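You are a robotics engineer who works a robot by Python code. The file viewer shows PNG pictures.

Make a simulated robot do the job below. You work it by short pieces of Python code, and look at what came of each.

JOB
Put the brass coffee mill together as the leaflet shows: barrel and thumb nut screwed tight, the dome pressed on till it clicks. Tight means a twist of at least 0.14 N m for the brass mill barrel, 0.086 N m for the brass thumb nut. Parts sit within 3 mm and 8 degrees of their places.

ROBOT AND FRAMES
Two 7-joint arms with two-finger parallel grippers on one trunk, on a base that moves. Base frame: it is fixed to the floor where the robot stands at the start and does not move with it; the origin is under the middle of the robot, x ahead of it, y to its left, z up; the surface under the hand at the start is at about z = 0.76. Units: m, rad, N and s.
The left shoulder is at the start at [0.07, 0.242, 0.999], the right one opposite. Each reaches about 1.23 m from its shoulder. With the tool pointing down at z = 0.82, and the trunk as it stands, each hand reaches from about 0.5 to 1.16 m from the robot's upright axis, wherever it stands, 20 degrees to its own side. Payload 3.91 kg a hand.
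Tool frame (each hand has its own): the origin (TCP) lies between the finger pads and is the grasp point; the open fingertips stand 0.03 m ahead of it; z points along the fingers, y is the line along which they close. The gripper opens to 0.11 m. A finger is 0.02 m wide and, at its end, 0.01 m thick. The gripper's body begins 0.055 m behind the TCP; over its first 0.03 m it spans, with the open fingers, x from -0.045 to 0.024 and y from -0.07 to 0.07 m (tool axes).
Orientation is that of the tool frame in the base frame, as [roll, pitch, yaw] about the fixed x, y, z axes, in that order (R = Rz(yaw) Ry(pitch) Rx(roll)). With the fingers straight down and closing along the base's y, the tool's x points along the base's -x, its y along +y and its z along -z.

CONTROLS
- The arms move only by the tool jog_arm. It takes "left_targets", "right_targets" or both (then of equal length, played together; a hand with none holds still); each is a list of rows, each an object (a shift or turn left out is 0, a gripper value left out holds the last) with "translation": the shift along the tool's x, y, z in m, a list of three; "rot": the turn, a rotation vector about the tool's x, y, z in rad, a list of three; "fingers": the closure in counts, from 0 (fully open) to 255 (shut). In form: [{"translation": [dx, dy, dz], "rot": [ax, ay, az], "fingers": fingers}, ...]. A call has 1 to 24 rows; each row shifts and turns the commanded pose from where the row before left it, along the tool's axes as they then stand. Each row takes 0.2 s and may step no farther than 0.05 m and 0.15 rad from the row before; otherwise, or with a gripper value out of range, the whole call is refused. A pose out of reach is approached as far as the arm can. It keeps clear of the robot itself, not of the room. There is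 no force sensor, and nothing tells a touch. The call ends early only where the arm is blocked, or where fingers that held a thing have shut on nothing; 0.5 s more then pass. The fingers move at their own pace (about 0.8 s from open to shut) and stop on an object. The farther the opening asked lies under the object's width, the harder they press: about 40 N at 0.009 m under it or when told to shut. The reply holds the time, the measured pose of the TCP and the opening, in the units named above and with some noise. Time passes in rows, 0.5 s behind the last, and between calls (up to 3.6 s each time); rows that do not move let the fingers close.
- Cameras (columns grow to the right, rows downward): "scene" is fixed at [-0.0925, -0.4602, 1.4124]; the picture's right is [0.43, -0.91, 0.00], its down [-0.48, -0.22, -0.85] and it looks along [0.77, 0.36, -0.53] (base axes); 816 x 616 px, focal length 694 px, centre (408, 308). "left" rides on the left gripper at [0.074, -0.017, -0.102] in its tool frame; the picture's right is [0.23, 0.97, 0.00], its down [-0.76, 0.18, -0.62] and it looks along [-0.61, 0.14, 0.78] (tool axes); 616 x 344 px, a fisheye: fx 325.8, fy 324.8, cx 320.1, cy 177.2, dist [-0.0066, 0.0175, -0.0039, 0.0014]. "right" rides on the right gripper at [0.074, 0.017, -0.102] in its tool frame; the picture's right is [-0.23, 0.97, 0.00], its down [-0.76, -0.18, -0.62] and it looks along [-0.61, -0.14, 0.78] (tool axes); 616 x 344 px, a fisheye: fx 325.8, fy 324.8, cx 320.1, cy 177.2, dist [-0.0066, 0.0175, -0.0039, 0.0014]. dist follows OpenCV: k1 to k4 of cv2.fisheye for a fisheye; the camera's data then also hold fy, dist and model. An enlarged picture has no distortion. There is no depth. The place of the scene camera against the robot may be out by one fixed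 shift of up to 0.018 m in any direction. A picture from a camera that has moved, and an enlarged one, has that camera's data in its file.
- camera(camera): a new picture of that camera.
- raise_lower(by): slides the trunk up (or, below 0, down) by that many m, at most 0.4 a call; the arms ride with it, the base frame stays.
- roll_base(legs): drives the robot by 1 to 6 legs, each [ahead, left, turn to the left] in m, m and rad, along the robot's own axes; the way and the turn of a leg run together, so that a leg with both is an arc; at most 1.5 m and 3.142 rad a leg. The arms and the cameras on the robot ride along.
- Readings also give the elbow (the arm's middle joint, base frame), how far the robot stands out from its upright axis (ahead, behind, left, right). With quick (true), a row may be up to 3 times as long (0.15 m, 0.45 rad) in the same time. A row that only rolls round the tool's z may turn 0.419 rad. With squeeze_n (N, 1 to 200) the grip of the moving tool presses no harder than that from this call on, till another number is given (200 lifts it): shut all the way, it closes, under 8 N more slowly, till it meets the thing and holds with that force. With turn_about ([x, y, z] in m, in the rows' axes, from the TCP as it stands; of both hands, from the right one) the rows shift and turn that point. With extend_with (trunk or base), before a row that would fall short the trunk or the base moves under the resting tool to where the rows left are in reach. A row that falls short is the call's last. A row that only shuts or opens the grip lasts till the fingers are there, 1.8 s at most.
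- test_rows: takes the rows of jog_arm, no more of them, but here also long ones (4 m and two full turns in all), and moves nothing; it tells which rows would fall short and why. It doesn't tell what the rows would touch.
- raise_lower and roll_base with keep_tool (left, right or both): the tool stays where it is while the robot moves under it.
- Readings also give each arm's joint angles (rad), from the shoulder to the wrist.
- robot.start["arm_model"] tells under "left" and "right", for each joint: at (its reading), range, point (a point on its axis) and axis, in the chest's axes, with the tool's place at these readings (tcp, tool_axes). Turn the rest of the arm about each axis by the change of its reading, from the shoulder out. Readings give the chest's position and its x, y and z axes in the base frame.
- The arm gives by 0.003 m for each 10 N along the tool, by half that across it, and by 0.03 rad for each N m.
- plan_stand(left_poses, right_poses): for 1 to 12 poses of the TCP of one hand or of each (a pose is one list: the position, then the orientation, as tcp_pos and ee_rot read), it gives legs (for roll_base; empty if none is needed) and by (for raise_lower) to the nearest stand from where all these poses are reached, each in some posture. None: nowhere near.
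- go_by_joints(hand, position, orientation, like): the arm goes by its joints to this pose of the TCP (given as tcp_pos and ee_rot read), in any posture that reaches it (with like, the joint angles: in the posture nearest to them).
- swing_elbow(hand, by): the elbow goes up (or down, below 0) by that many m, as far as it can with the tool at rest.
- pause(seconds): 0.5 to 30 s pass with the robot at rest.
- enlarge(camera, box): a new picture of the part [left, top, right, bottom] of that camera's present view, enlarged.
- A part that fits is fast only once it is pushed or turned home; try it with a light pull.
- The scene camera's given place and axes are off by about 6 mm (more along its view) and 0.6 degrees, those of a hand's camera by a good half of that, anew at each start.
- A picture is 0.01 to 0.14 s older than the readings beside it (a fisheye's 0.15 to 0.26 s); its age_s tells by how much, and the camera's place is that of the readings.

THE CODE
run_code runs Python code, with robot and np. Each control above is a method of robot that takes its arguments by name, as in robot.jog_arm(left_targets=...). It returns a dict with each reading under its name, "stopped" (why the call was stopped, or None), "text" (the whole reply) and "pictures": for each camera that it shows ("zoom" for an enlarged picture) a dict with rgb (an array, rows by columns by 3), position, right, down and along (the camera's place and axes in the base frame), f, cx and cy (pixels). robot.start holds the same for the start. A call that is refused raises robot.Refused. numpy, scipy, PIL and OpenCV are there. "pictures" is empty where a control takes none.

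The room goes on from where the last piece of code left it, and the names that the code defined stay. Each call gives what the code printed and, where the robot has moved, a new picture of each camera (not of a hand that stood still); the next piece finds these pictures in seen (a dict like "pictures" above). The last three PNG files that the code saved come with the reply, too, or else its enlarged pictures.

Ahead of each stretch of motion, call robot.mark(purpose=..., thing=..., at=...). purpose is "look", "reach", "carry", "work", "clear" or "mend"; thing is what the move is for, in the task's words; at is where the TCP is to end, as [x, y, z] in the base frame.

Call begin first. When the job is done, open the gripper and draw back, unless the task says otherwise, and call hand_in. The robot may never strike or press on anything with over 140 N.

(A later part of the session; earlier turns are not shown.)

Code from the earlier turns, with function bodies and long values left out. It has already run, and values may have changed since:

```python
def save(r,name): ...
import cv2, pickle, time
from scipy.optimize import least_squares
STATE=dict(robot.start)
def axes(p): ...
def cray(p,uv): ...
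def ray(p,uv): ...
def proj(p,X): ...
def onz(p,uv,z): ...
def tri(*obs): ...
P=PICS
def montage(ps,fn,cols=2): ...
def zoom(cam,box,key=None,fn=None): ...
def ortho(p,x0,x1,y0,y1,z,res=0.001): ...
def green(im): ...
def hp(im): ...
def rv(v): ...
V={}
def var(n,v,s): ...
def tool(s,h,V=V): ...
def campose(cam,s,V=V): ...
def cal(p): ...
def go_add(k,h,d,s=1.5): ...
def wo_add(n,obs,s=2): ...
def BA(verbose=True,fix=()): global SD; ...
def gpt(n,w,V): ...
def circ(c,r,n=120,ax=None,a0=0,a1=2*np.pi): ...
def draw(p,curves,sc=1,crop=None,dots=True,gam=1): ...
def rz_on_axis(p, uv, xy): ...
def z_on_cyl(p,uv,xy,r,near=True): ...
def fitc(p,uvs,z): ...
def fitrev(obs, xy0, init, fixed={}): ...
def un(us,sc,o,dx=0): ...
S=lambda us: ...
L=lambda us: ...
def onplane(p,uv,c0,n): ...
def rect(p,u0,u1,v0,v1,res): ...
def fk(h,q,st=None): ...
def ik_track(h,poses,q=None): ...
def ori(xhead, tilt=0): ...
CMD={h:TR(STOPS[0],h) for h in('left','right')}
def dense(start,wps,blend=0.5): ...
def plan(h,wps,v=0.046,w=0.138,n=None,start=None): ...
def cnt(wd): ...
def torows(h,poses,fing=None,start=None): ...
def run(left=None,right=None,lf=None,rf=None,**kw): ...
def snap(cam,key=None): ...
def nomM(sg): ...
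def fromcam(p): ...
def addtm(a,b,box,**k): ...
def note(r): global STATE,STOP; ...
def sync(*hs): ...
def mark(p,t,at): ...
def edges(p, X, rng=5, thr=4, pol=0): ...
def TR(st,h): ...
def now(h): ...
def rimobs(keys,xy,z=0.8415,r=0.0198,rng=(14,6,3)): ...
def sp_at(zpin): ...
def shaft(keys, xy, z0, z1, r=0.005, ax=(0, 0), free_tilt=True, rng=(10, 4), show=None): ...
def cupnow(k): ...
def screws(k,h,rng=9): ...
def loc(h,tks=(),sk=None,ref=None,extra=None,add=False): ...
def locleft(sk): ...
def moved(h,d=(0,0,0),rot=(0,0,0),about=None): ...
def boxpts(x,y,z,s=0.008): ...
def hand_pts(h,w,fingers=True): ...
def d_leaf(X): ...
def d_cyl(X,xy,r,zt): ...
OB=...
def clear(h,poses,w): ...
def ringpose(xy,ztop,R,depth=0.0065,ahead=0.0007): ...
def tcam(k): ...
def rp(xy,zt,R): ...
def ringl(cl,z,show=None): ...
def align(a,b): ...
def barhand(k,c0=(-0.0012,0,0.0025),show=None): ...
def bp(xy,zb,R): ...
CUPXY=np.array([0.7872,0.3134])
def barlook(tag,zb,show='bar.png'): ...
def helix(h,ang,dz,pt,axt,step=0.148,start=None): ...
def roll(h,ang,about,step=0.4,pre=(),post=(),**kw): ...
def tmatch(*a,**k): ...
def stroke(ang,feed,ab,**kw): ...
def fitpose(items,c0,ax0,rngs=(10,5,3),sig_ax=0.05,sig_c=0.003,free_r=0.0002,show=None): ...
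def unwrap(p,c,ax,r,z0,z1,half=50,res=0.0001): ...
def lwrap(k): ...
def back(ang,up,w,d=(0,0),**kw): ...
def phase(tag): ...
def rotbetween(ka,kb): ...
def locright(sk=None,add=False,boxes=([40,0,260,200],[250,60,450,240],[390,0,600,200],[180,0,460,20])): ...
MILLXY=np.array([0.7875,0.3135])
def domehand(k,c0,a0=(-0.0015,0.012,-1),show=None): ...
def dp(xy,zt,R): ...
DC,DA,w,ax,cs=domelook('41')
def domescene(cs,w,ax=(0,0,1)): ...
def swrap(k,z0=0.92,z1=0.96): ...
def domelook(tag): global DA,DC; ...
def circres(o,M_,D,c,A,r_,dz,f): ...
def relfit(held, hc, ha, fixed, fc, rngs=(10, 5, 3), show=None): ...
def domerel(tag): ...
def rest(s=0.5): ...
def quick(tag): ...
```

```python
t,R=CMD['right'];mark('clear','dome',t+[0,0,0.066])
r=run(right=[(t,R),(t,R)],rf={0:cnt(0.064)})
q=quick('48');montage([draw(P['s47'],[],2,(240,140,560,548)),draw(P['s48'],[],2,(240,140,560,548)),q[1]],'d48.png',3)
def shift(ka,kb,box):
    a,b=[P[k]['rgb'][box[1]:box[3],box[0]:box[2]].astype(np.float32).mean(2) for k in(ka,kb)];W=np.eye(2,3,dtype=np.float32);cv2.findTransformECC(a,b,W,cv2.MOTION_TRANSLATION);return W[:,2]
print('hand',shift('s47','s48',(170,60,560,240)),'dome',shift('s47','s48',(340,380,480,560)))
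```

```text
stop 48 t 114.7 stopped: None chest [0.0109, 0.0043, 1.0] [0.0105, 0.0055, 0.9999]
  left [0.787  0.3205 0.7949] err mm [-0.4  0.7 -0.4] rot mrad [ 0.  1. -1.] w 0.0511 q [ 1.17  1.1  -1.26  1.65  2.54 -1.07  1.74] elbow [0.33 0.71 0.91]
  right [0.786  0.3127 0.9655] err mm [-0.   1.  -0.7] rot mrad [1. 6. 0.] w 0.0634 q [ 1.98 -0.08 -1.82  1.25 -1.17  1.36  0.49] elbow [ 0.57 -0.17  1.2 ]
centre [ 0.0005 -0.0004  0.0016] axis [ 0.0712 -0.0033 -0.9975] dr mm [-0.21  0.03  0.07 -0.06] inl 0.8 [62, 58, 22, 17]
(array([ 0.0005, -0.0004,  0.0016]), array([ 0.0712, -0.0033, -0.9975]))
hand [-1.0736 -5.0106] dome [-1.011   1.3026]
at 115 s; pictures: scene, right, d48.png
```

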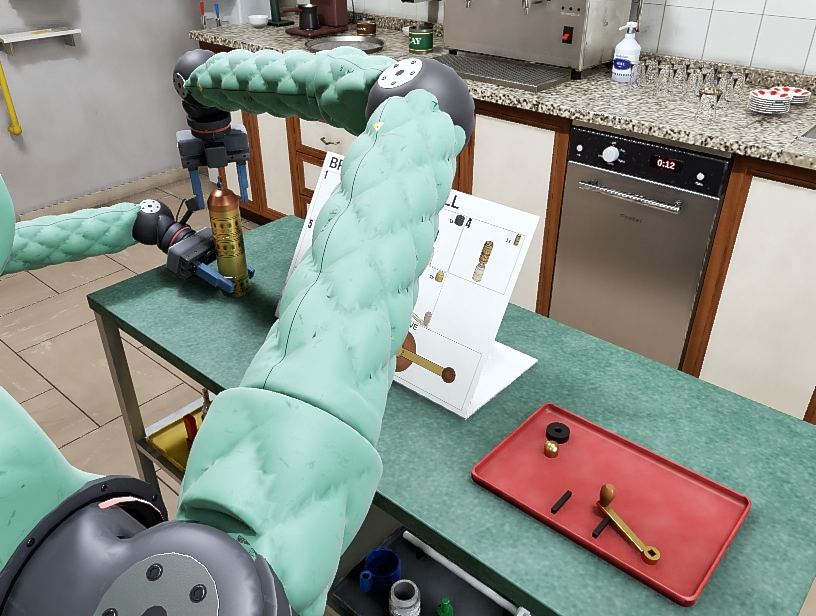

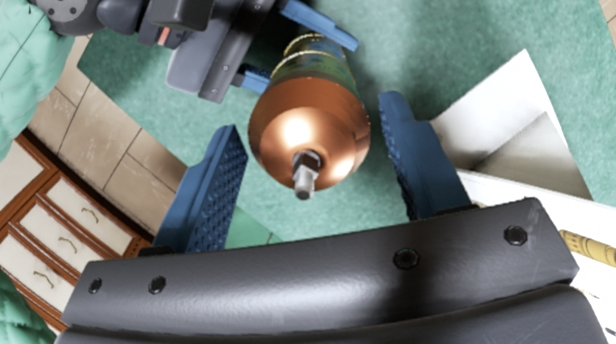

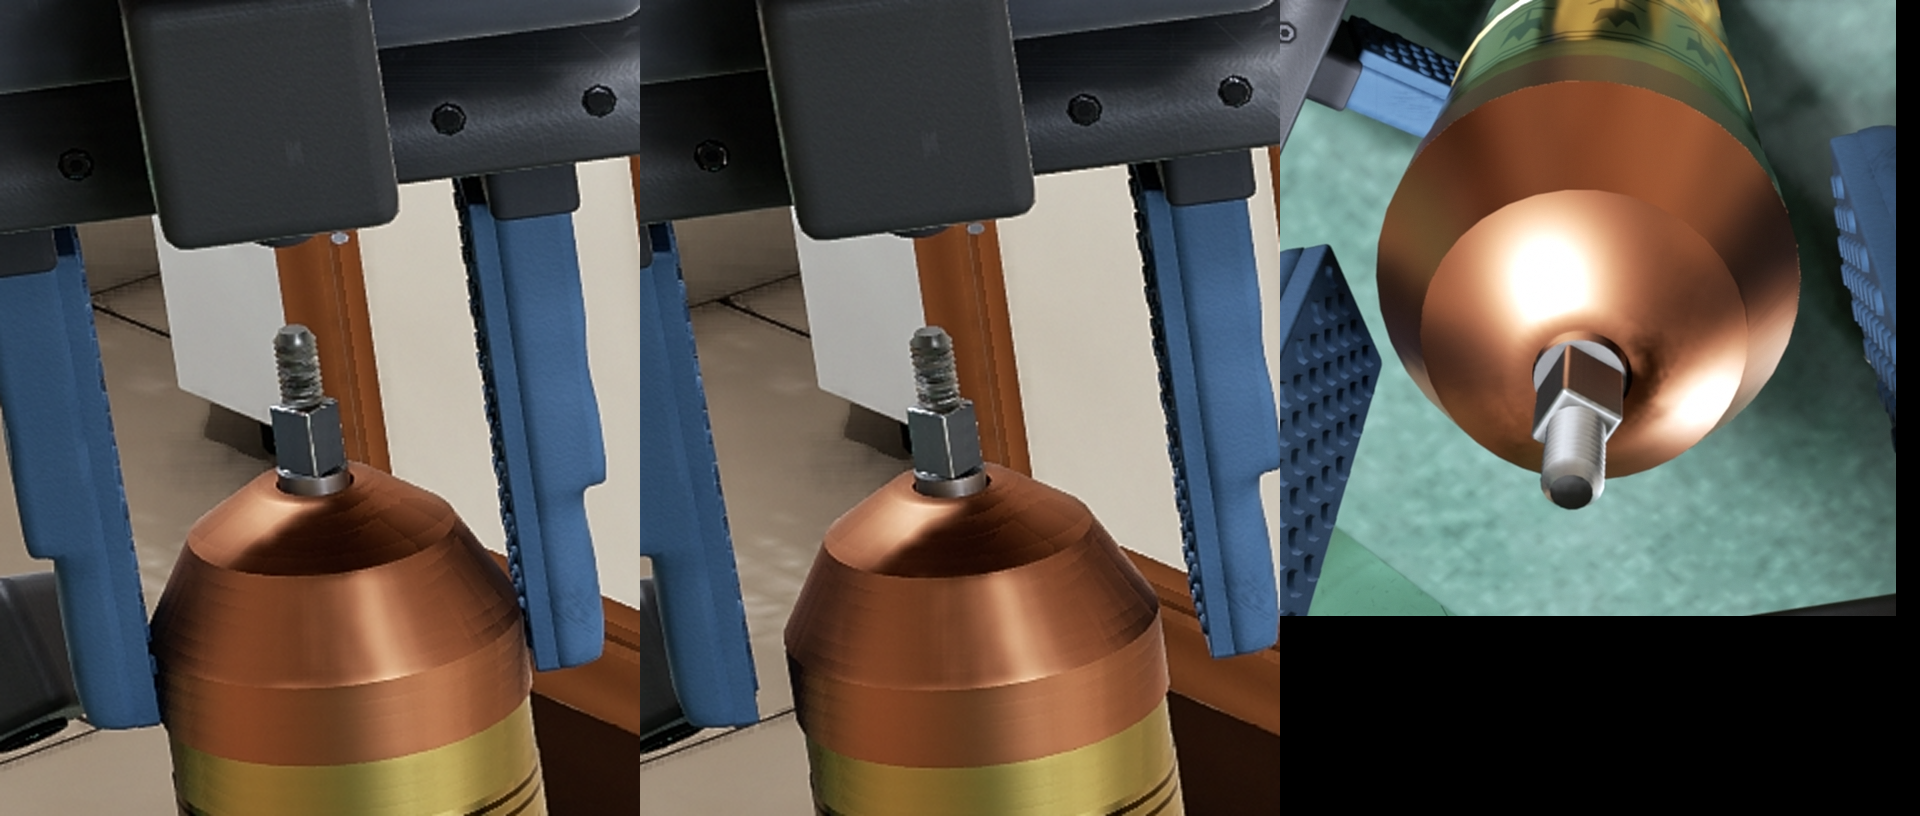

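```python
locright();cr=cal('r48');Q=np.array([onz(cr,u,0.975) for u in[(254,431),(291,388),(343,418)]]);print(Q,np.degrees(np.arctan2(*np.diff(Q,axis=0)[:,1::-1].T)),np.linalg.norm(np.diff(Q,axis=0),axis=1))
HUB=V[('w','hub')].copy();del OB['dome'];OB['mill']=(CUPXY,0.027,0.963)
sync('right');t,R=CMD['right'];R9=ori(53.5)
pl=plan('right',[(t+[0,0,0.085],ori(44),0.025),([0.66,0.19,1.04],ori(46)),([0.52,-0.3,0.92],R9),(np.r_[HUB[:2],0.875],R9),(np.r_[HUB[:2],0.822],R9)],v=0.049);clear('right',pl,0.063)
print(np.array([p[0] for p in pl[:5]]))
tr=robot.test_rows(right_targets=torows('right',pl[::-2][::-1]+[(np.r_[HUB[:2],0.795],R9)]));print(tr['text'])
```

```text
loc right [0.786  0.3122 0.9646] d [-0.  -0.5 -0.9  0.1 -0.4  0.2] n 78 0 rms 0.21
[[0.7848 0.317  0.975 ]
 [0.7912 0.3163 0.975 ]
 [0.7909 0.3101 0.975 ]] [ -6.4837 -93.0199] [0.0064 0.0063]
{'leaf': (104, 14), 'arm-leaf': (162, 0), 'table': (32, 22), 'other': (53, 0), '-ikerr': (0, 3), 'knob': (47, 19), 'spindle': (26, 0), 'mill': (4, 0)} q [ 2.07  1.64 -2.03  2.32 -1.56  1.61 -0.24] n 23
[[0.786  0.3122 0.9836]
 [0.786  0.3122 1.0216]
 [0.7649 0.2918 1.048 ]
 [0.7309 0.2588 1.0454]
 [0.7001 0.2231 1.0413]]
every row is in reach
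at 115 s; pictures: scene, 516_zoom.png, 517_zoom.png, 518_zoom.png
```

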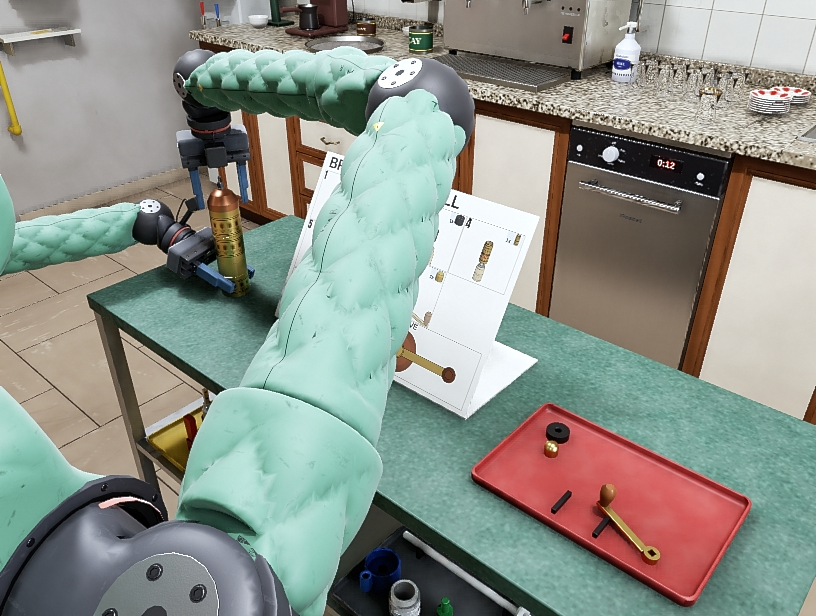

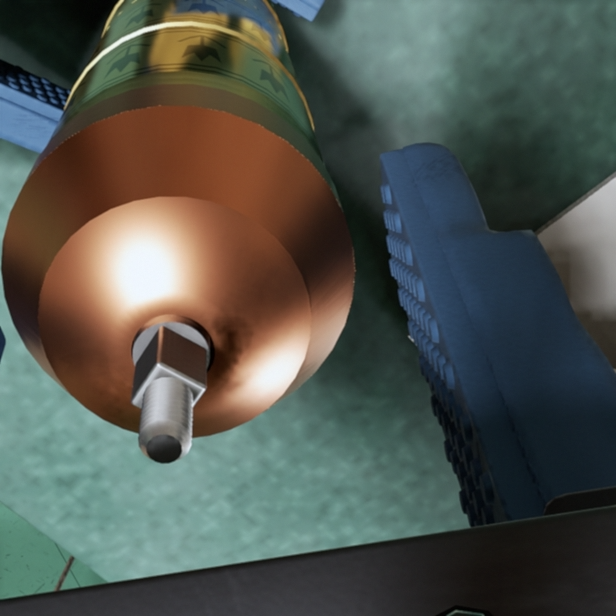

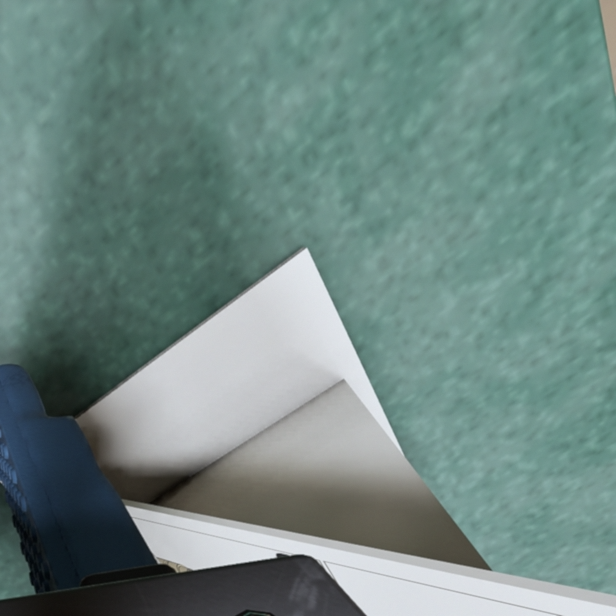

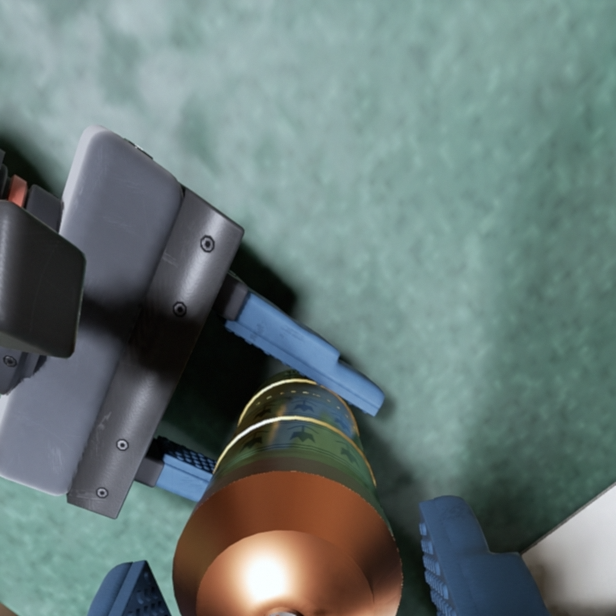

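```python
mark('reach','crank',np.r_[HUB[:2],0.7955]);r=run(right=pl+[pl[-1]],rf={4:cnt(0.034)})
```

```text
stop 49 t 120.5 stopped: None chest [0.007, -0.001, 0.9988] [0.0072, -0.0001, 1.0]
  left [0.7867 0.3205 0.7949] err mm [-0.8  0.7 -0.4] rot mrad [2. 1. 0.] w 0.0511 q [ 1.17  1.1  -1.26  1.64  2.55 -1.08  1.73] elbow [0.33 0.71 0.9 ]
  right [ 0.4865 -0.492   0.8185] err mm [ 1.4 -2.  -3.5] rot mrad [-2.  2. -0.] w 0.0344 q [ 2.06  1.64 -2.    2.33 -1.57  1.62 -0.23] elbow [ 0.07 -0.79  0.98]
at 120 s; pictures: scene, right
```

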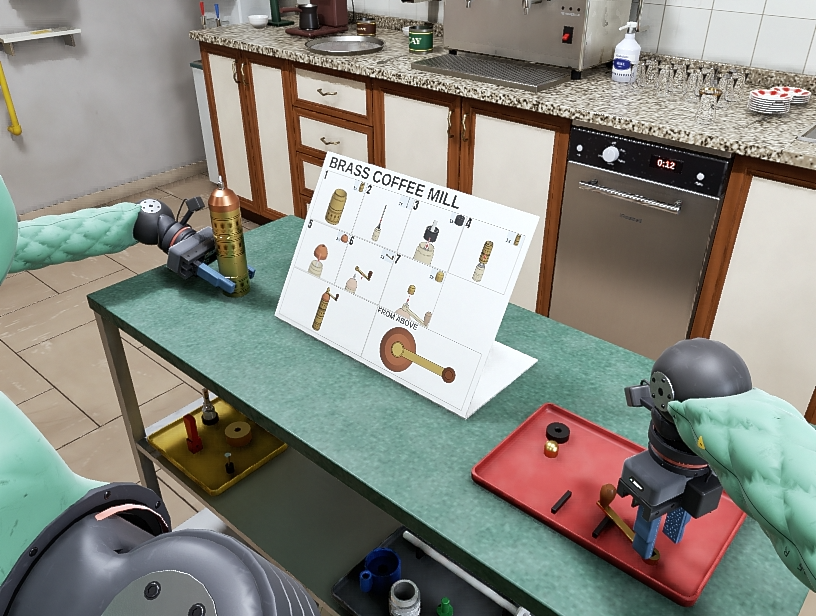

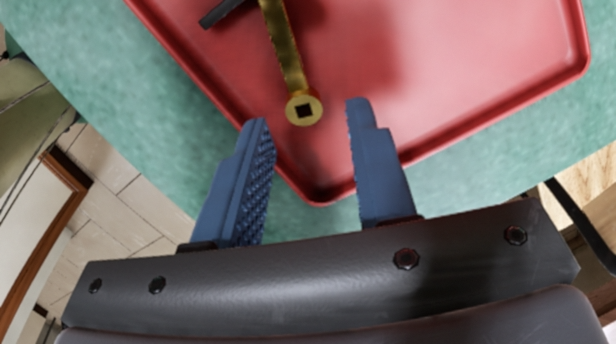

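```python
a=zoom('right',[260,35,365,140],'r49');b=zoom('right',[230,0,390,20],'r49k');c=zoom('scene',[580,470,716,573],'s49');locright();montage([a,b,c],'c49.png',3)
```

```text
loc right [ 0.4864 -0.4927  0.8187] d [-0.2 -0.7  0.2  0.2  0.4 -0.9] n 53 0 rms 0.23
at 120 s; pictures: none, as the robot has not moved
```

View /workdir/runs/start0/c49.png

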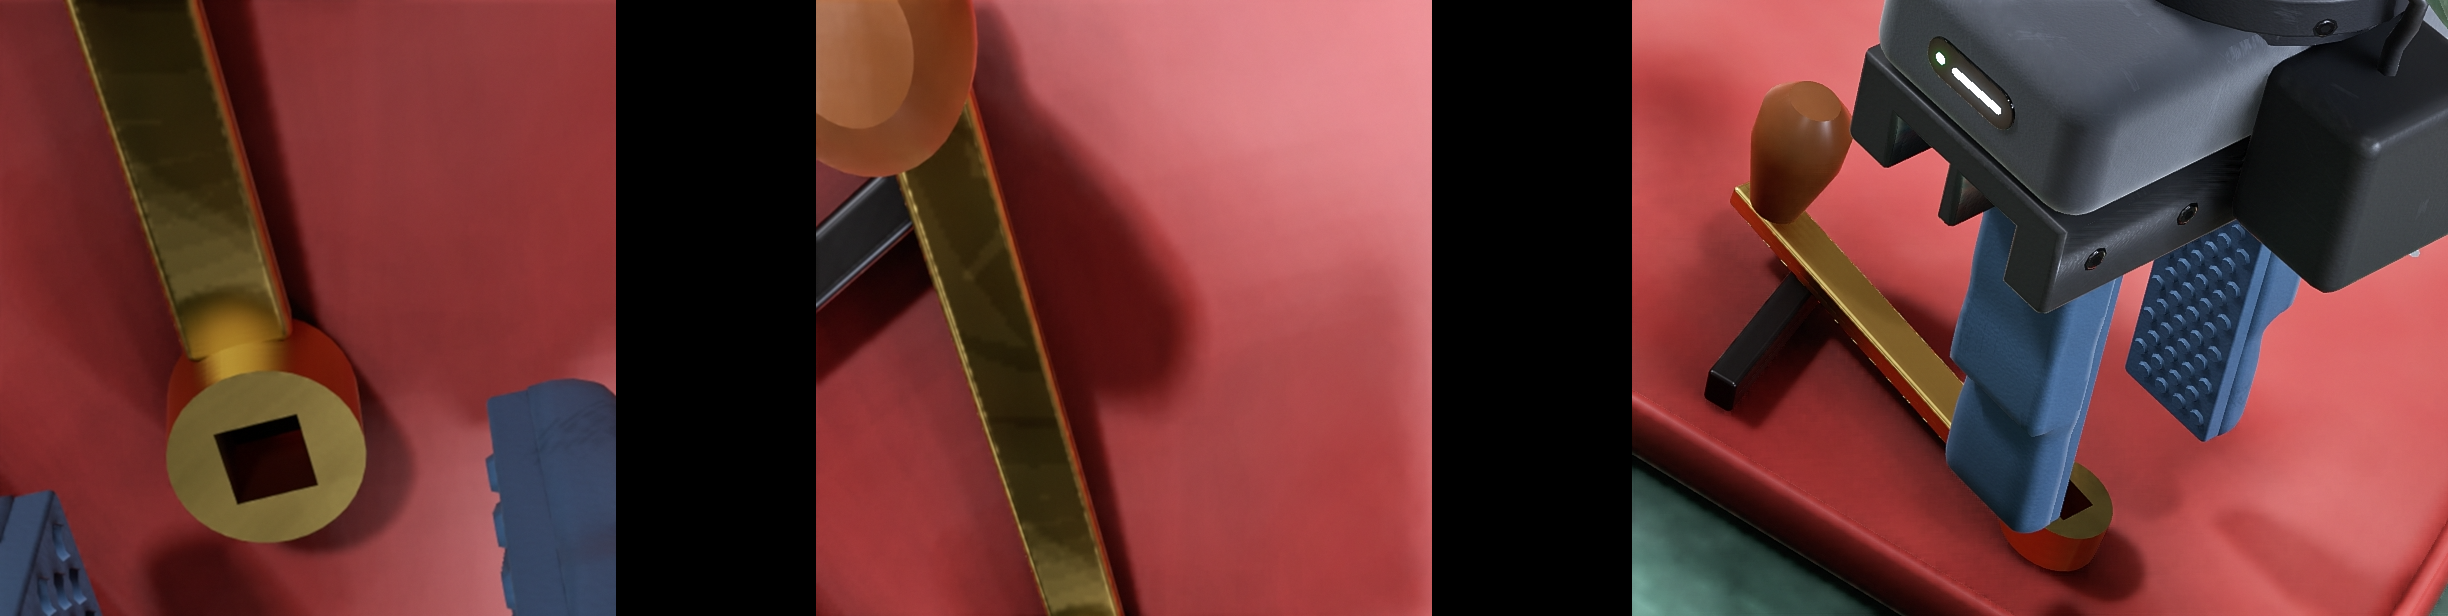

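```python
K=cal('s_crank');K2=cal('r12_crank');K3=cal('r49');K4=cal('r49k')
SQ=np.array([tri((K,a),(K2,b),(K3,c))[0] for a,b,c in[((612,476),(187,416),(214,434)),((640,460),(191,452),(297,414)),((670,492),(161,467),(318,485)),((642,508),(157,433),(238,504))]]);print(SQ,SQ.mean(0),np.linalg.norm(SQ-np.roll(SQ,1,0),axis=1))
hc,ha=fitpose([(k,0.009,0,0,360,0) for k in(K,K2,K3)],SQ.mean(0),[-0.06,-0.08,1],rngs=(6,4,3),sig_ax=0.1)
kc,ka=fitpose([(K,0.0045,0,0,360,0),(K2,0.0045,0,0,360,0)],V[('w','knob0')],ha,rngs=(6,4,3),sig_ax=0.1)
# arm's top edge on its right side, and the arm's far corner
e1=tri((K2,(237,452)),(K3,(287,336)));print(e1)
def plane(p,u,v): o,a=ray(p,u);_,b=ray(p,v);n=np.cross(a,b);return n/np.linalg.norm(n)
N=np.array([plane(K2,(240,449),(561,284)),plane(K,(313,180),(582,475)),plane(K3,(75,0),(190,355)),plane(K3,(195,0),(282,333)),plane(K4,(903-816,180),(1046-816,606))]);u_,s_,vt=np.linalg.svd(N);ad=vt[2]*np.sign(vt[2][0]);print(ad,s_,np.degrees(np.arctan2(ad[1],ad[0])),np.degrees(np.arcsin(ad[2])))
up=ha-ad*(ha@ad);up/=np.linalg.norm(up);CR=np.c_[ad,np.cross(up,ad),up];print('knob in crank',(kc-hc)@CR,'arm corner',(e1[0]-hc)@CR)
```

```text
[[ 0.4841 -0.4847  0.7751]
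 [ 0.4904 -0.4891  0.7749]
 [ 0.4859 -0.4952  0.7741]
 [ 0.4797 -0.4909  0.7742]] [ 0.485  -0.49    0.7746] [0.0077 0.0076 0.0076 0.0075]
centre [ 0.485  -0.49    0.7747] axis [-0.0329 -0.1133  0.993 ] dr mm [0.03 0.06 0.06] inl 0.99 [67, 72, 72]
centre [ 0.5299 -0.43    0.8091] axis [-0.0332 -0.1143  0.9929] dr mm [0.52 0.54] inl 0.98 [72, 72]
(array([ 0.4936, -0.4852,  0.7698]), [2.0562587559253984e-05, 2.05625875593288e-05])
[0.5914 0.7998 0.1022] [2.0601 0.8692 0.0235] 53.51888650023986 5.8681406676431775
knob in crank [0.0781 0.0007 0.0266] arm corner [ 0.0084 -0.0043 -0.0056]
at 120 s; pictures: none, as the robot has not moved
```

```python
sync('right');Rg=np.c_[ad,np.cross(-up,ad),-up];tg=hc+up*(0.03-0.0075)
pl=plan('right',[(tg+up*0.012,Rg),(tg,Rg)],v=0.012,w=0.06);n=len(pl)
r=run(right=pl+[pl[-1]]*2,rf={0:cnt(0.028),n+1:255})
```

```text
stop 50 t 122.3 stopped: None chest [0.0066, 0.0003, 1.0009] [0.007, -0.0002, 1.0]
  left [0.7866 0.3205 0.7949] err mm [-0.8  0.7 -0.4] rot mrad [2. 1. 1.] w 0.0511 q [ 1.17  1.1  -1.26  1.64  2.55 -1.08  1.73] elbow [0.33 0.71 0.9 ]
  right [ 0.4858 -0.4902  0.7979] err mm [1.5 2.1 0.9] rot mrad [ 4. -7.  3.] w 0.0158 q [ 2.12  1.69 -2.11  2.32 -1.54  1.52 -0.29] elbow [ 0.05 -0.78  0.97]
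at 122 s; pictures: scene, right
```

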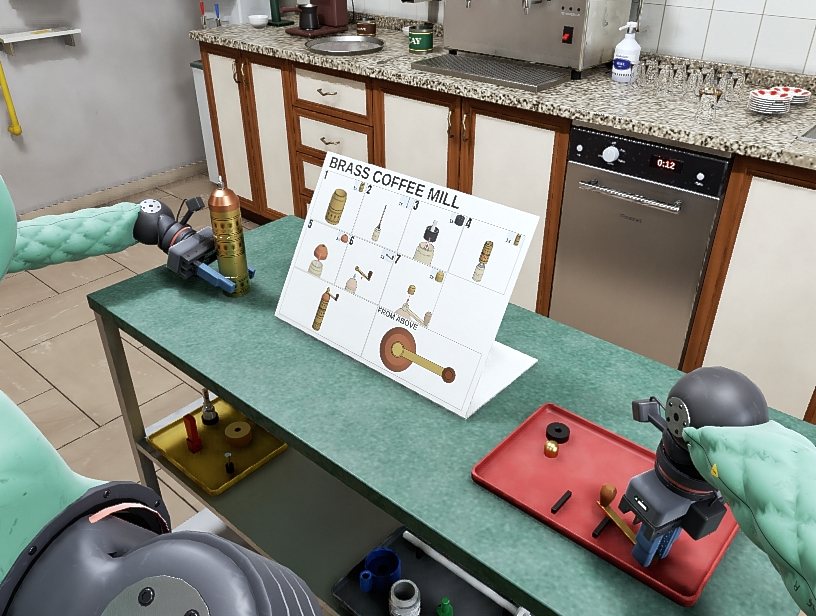

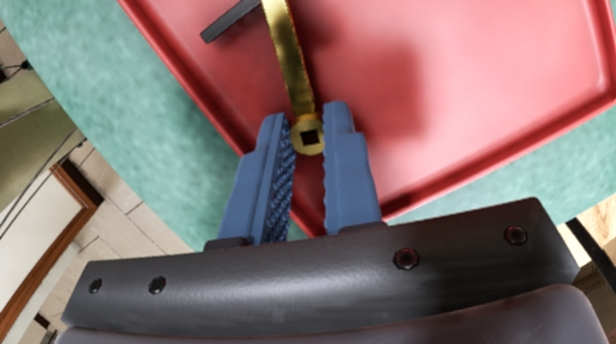

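```python
a=zoom('right',[258,60,363,165],'r50');c=zoom('scene',[580,480,716,583],'s50');montage([a,c],'c50.png')
HC,HA=fitpose([(tcam('r50'),0.00905,0,0,360,0)],[0,0,0.0225],[0,0,-1.],rngs=(14,6,3),sig_ax=0.05,free_r=0.00001)
sync('right');t,R=CMD['right'];R10=ori(85)
pl=plan('right',[(t+[0,0,0.11],ori(55)),([0.68,0.19,1.04],ori(80)),(np.r_[MILLXY,1.03],R10)],v=0.049);clear('right',pl,0.018)
print(np.array([p[0] for p in pl[:4]]),np.array([p[0] for p in pl[-4:]]));print(d_leaf(np.array([p[0]+p[1]@[0.085,0,0.01] for p in pl])).min())
tr=robot.test_rows(right_targets=torows('right',pl));print(tr['text'])
```

```text
centre [0.0012 0.0008 0.0205] axis [ 0.2427  0.034  -0.9695] dr mm [0.] inl 0.63 [46]
{'leaf': (115, 8), 'arm-leaf': (186, 7), 'table': (25, 0), 'other': (100, 21), '-ikerr': (0, 19), 'knob': (52, 0), 'spindle': (15, 21), 'mill': (37, 21)} q [ 1.97 -0.13 -1.75  1.07 -1.11  1.57 -0.32] n 22
[[ 0.4858 -0.4902  0.8168]
 [ 0.4858 -0.4901  0.8547]
 [ 0.4947 -0.4592  0.8871]
 [ 0.5065 -0.4175  0.9061]] [[0.7261 0.2418 1.0353]
 [0.7565 0.2779 1.0329]
 [0.7772 0.3016 1.031 ]
 [0.7875 0.3135 1.03  ]]
0.11861823797627408
every row is in reach
at 122 s; pictures: scene, c50.png
```

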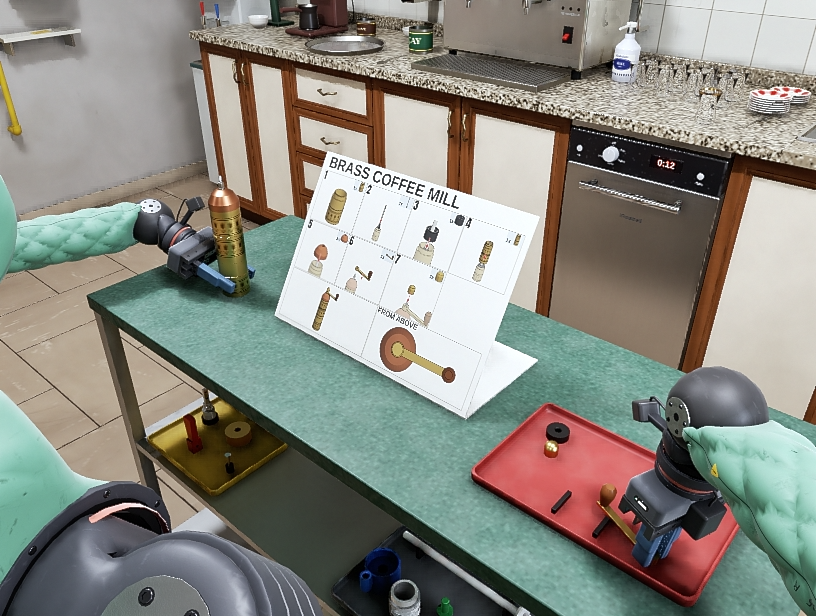

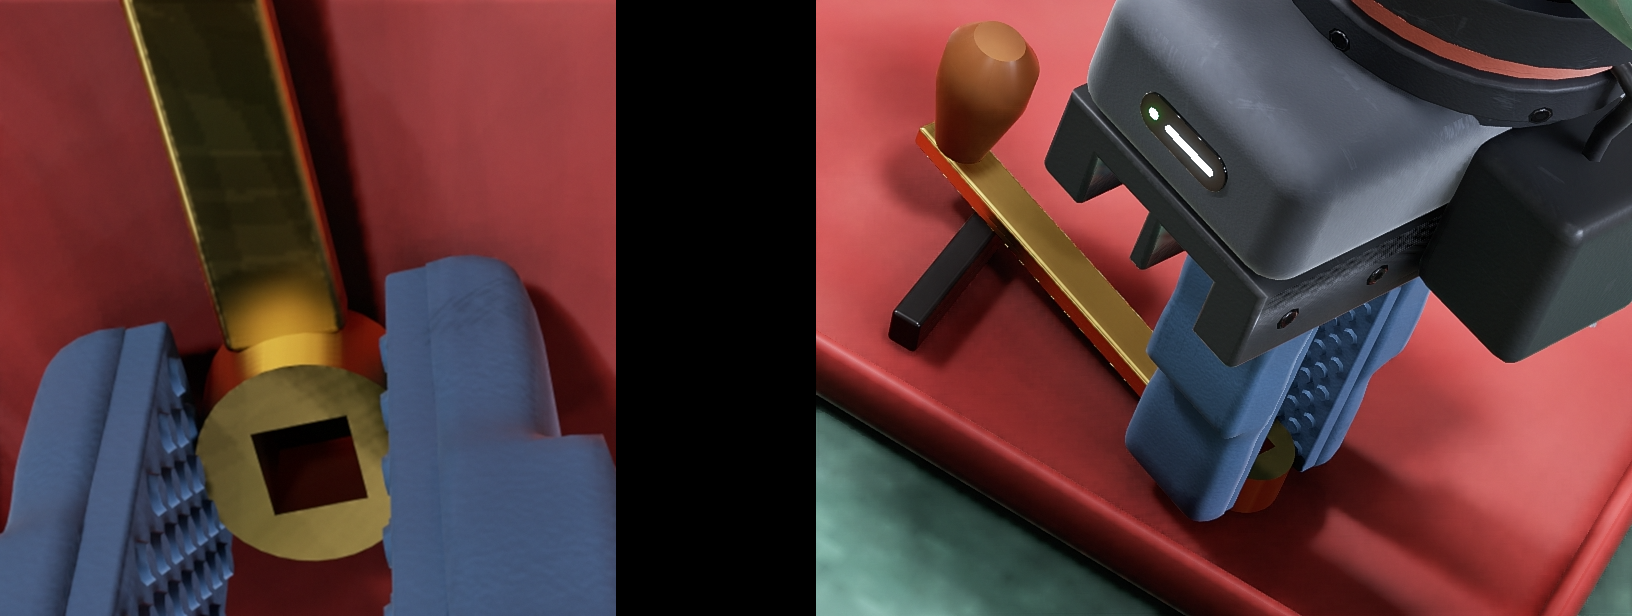

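```python
mark('carry','crank',np.r_[MILLXY,0.997]);r=run(right=pl+[pl[-1]])
a=zoom('right',[258,60,363,165],'r51');b=zoom('right',[200,0,380,10],'r51k');c=zoom('scene',[140,115,276,218],'s51');locright();montage([a,b,c],'c51.png',3)
```

```text
stop 51 t 127.9 stopped: None chest [0.011, 0.0064, 0.9988] [0.0106, 0.0056, 0.9999]
  left [0.7869 0.3212 0.7956] err mm [-0.6  1.4  0.3] rot mrad [-1.  1.  0.] w 0.0511 q [ 1.17  1.1  -1.26  1.65  2.54 -1.07  1.74] elbow [0.33 0.71 0.91]
  right [0.7882 0.313  1.0293] err mm [ 0.7 -0.5 -0.7] rot mrad [-4.  1. -2.] w 0.0158 q [ 1.99 -0.12 -1.74  1.11 -1.11  1.57 -0.29] elbow [ 0.56 -0.14  1.21]
loc right [0.7891 0.315  1.0279] d [ 0.8  2.  -1.3 -1.9  2.7  1.4] n 231 0 rms 0.29
at 128 s; pictures: scene, right
```

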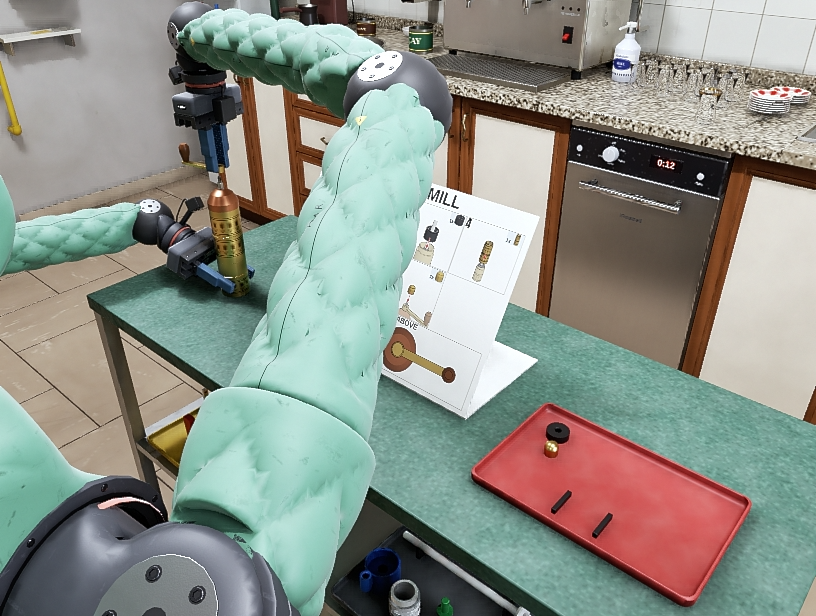

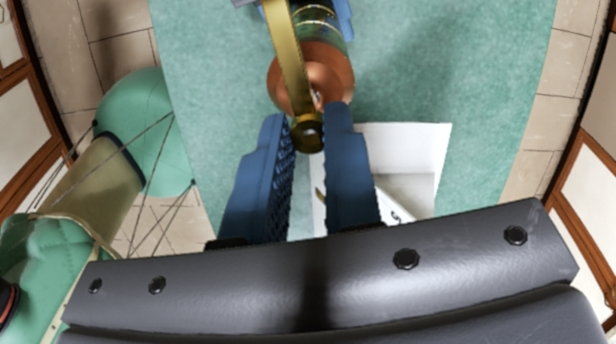

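View /workdir/runs/start0/c51.png

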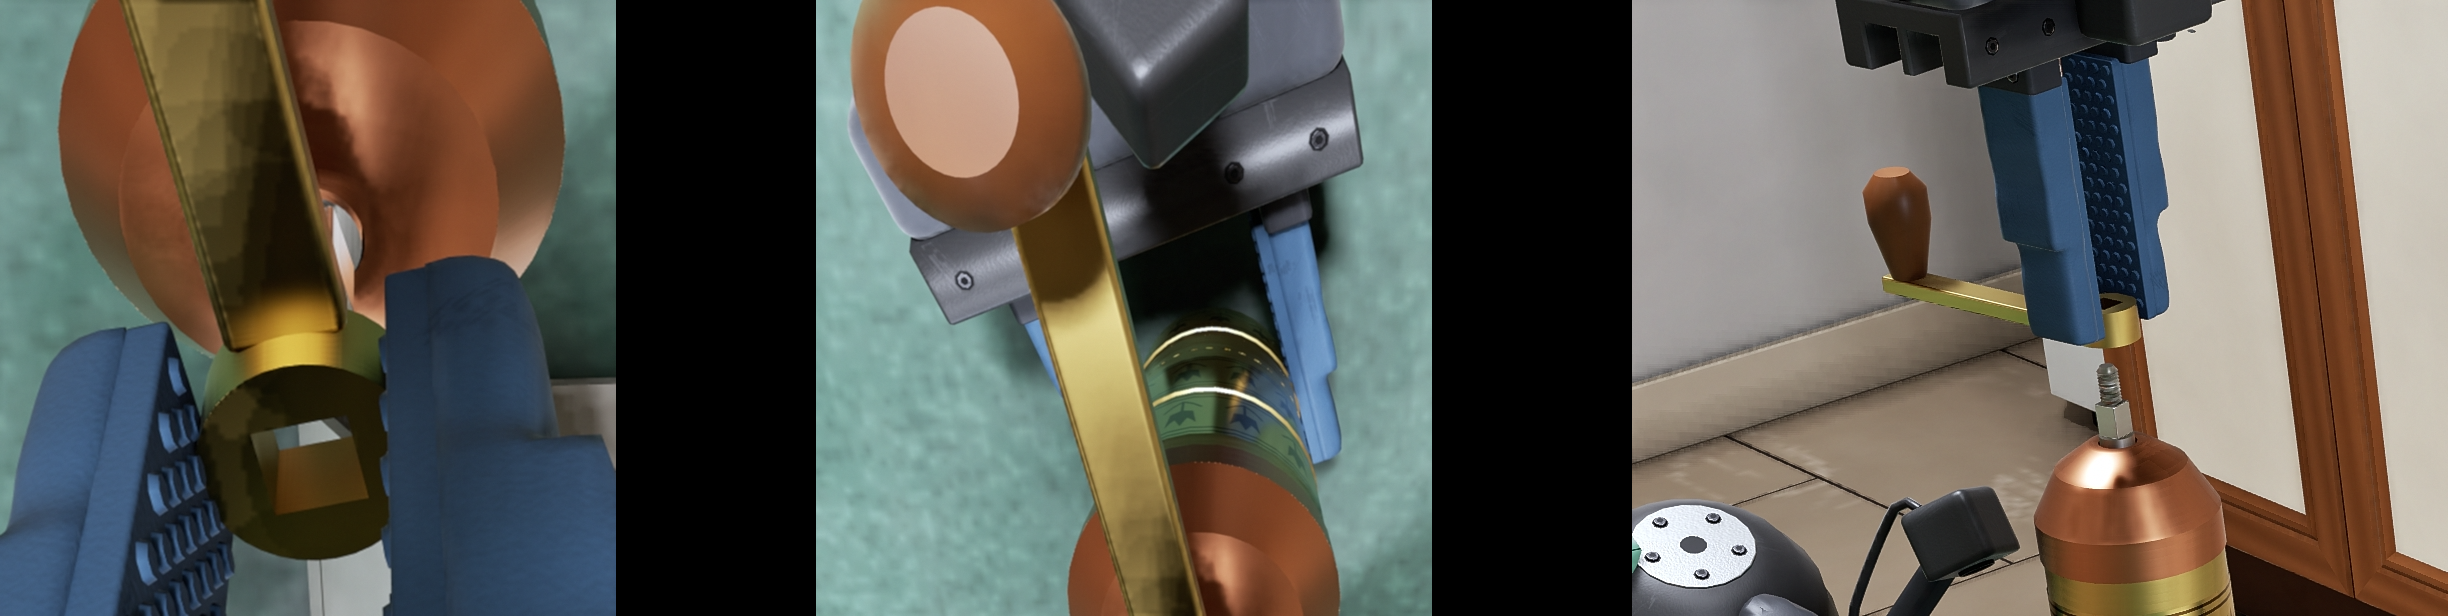

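```python
s,rr='s51','r51'
fx=[(s,0.019,-0.0069,140,300,0),(s,0.0268,-0.021,150,290,0),(s,0.0267,-0.0332,150,290,0),(rr,0.019,-0.0069,-10,70,0),(rr,0.019,-0.0069,165,200,0),(rr,0.0268,-0.021,-30,10,0),(rr,0.0268,-0.021,160,190,0),('r51k',0.0268,-0.021,30,80,0)]
_,_,dt=relfit([],None,np.array([0,0,-1.]),fx,[0.7872,0.3132,0.9632],show='rel.png') if False else relfit([(s,0.009,-0.01,240,300,0)],np.array([-0.001,0,0.0235]),np.array([0,0,-1.]),fx,[0.7872,0.3132,0.9632])
hw=0.0038;CP=np.array([[hw,hw,0],[hw,-hw,0],[-hw,-hw,0],[-hw,hw,0],[0.0781,0,0.0266]])
def crankfit(obs,x0=np.r_[-0.001,0,0.0235,0,0,0]):
    F=np.diag([1,-1,-1.]);t,R=now('right')
    def f(x):
        X=CP@(rv(x[3:])@F).T+x[:3];r=[x[3:4]/0.01,[x[1]/0.0002]]
        for k,i,u in obs: r.append(proj(tcam(k),X[i])[0]-u if P[k]['cam']=='right' else proj(cal(k),t+R@X[i])[0]-u)
        return np.concatenate(r)
    s=least_squares(f,x0,x_scale=1e-3);print('crank in hand',s.x,s.fun.round(1));return s.x[:3],rv(s.x[3:])@F
kk,_=fitpose([(tcam('r51k'),0.005,0,0,360,0)],onz(tcam('r51k'),(136,95),-0.003),[0,0,-1.],rngs=(8,4,3),sig_ax=1e-3,free_r=1e-5);ku=proj(tcam('r51k'),kk)[0];print(ku)
HC,HR=crankfit([('r51',0,(251,434)),('r51',1,(347,417)),('r51',2,(368,498)),('r51',3,(275,515)),('r51k',4,ku),('s51',4,(261,172))])
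t,R=now('right');print('hub',t+R@HC,R@HR,np.degrees(np.arctan2(*(R@HR)[1::-1,0])))
def sq(c,yaw,h=0.0035,z=(0.975,0.965)):
    q=np.array([[h,h],[h,-h],[-h,-h],[-h,h],[h,h]])@rv([0,0,np.radians(yaw)])[:2,:2].T+c
    return np.vstack([np.linspace(np.r_[q[i],z[0]],np.r_[q[i+1],z[0]],8) for i in range(4)]+[np.linspace(np.r_[q[i],z[0]],np.r_[q[i],z[1]],8) for i in range(4)])
tip=tri((cal('s48'),un([(930-640,331)],2,(240,140))[0]),(cal('r48'),(291,492)));print(tip)
montage([draw(cal('r48'),[sq(tip[0][:2],85)],3.5,(210,320,380,520)),draw(cal('s48'),[sq(tip[0][:2],85)],7,(350,295,440,395)),draw(cal('s51'),[sq(tip[0][:2],85)],7,(440,355,530,455))],'c51b.png',3)
```

```text
d [ 0.4 -0.9 -0.8 -0.1 -0.1 -0.   0.3  0.1 -0. ] inl 0.96 [12, 32, 25, 28, 2, 2, 5, 4, 8]
held [0.7885 0.311  1.005 ] [0.0013 0.0044 1.    ] fixed [0.7875 0.3133 0.9632]
centre [ 0.0761  0.0003 -0.0033] axis [ 0.  0. -1.] dr mm [0.] inl 1.0 [72]
[135.7797  95.3472]
crank in hand [-0.0021 -0.      0.0235 -0.0068 -0.0087  0.0041] [-0.7 -0.2  0.6  0.8 -0.8 -0.5 -0.5 -0.2  0.7 -0.  -0.4 -0.2  1.9 -0.1]
hub [0.7884 0.3099 1.0049] [[ 0.0929 -0.9957 -0.0046]
 [ 0.9956  0.0928  0.0136]
 [-0.0131 -0.0059  0.9999]] 84.6701413662494
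(array([0.7876, 0.3134, 0.9863]), [0.00020425385377541698, 0.0002042538537753586])
at 128 s; pictures: c51b.png
```

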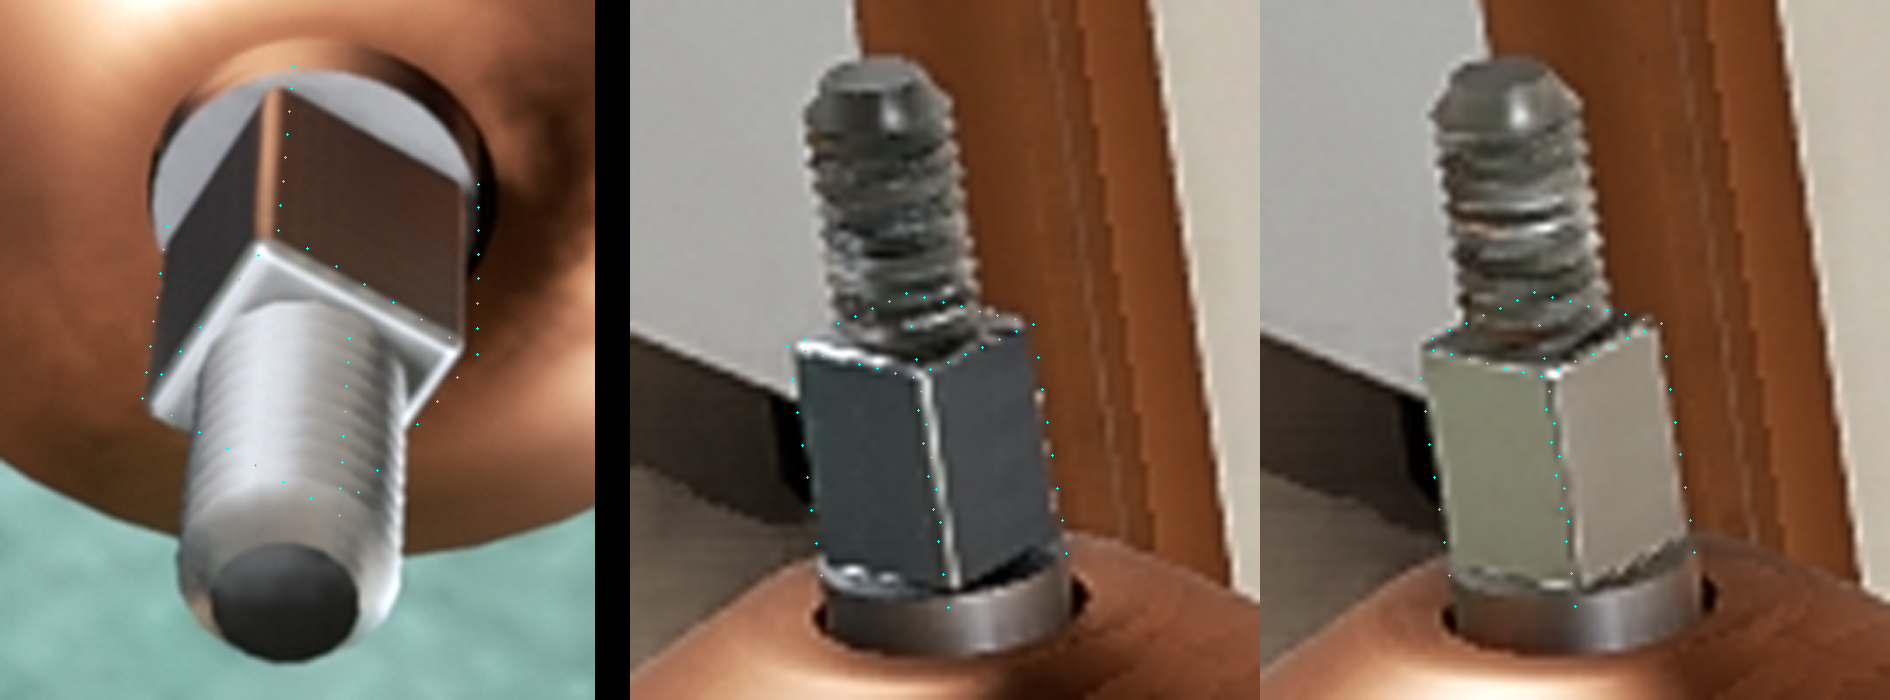

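```python
cr=cal('r48')
for a,b,z in[((283,90),(458,184),0.9655),((268,240),(460,345),0.975),((254,244),(149,407),0.975),((264,95),(165,250),0.9655)]:
    A_,B_=[onz(cr,u,z) for u in un([a,b],3.5,(210,320))];print(np.degrees(np.arctan2(*(B_-A_)[1::-1]))%90,A_,B_)
montage([draw(cal('r48'),[sq(tip[0][:2]+[-0.0001,0.0001],89.5,z=(0.975,0.9655))],3.5,(210,320,380,520)),draw(cal('s51'),[sq(tip[0][:2]+[-0.0001,0.0001],89.5,z=(0.975,0.9655))],7,(440,355,530,455))],'c51b.png',2)
```

```text
89.50463307875123 [0.7907 0.3166 0.9655] [0.7907 0.3103 0.9655]
88.37502076159782 [0.7909 0.3167 0.975 ] [0.7907 0.3102 0.975 ]
0.6898938354592303 [0.7906 0.317  0.975 ] [0.7842 0.3169 0.975 ]
0.3855566183884491 [0.7903 0.317  0.9655] [0.7839 0.3169 0.9655]
at 128 s; pictures: c51b.png
```

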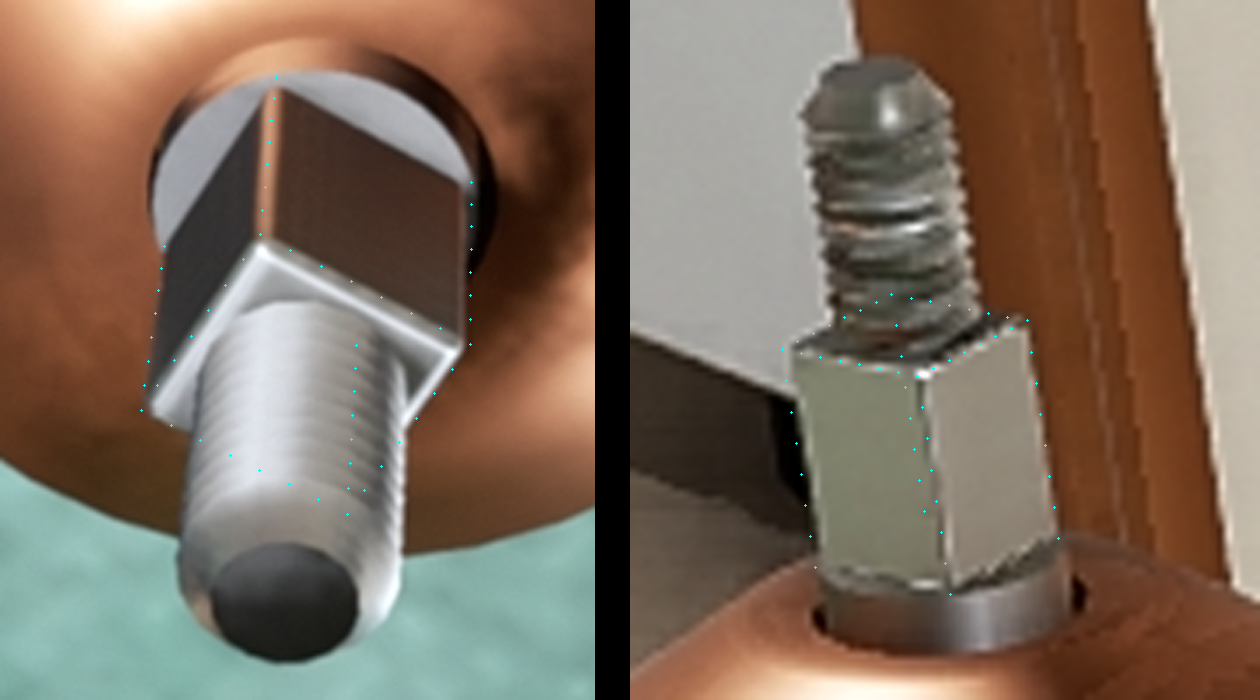

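```python
SPC=np.array([0.7875,0.3135]);SQYAW=89.8
locright()
def crankcv():
    t,R=now('right');c=t+R@HC;A=R@HR;pad=np.array([[x,y*(STATE['right_width']/2+0.0009),0.0295] for x in np.linspace(-.0098,.0098,6) for y in(1,-1)])@R.T+t
    return [np.vstack([circ([0,0,0],0.009,30),circ([0,0,-0.01],0.009,30),CP,circ([0.0781,0,0.0266],0.005,16)])@A.T+c,pad]
def domecv(c=np.array([0.7872,0.3132,0.9632])): return [np.vstack([circ(c,0.0055,20),circ(c-[0,0,0.0069],0.019,50),circ(c-[0,0,0.021],0.0268,60)])]
montage([draw(cal('s51'),crankcv()+domecv(),2,(220,150,620,600)),draw(cal('r51'),crankcv()+domecv(),1.3)],'c51b.png',2)
```

```text
loc right [0.7891 0.3149 1.028 ] d [ 0.8  1.9 -1.3 -1.8  2.7  1.3] n 230 0 rms 0.26
at 128 s; pictures: c51b.png
```

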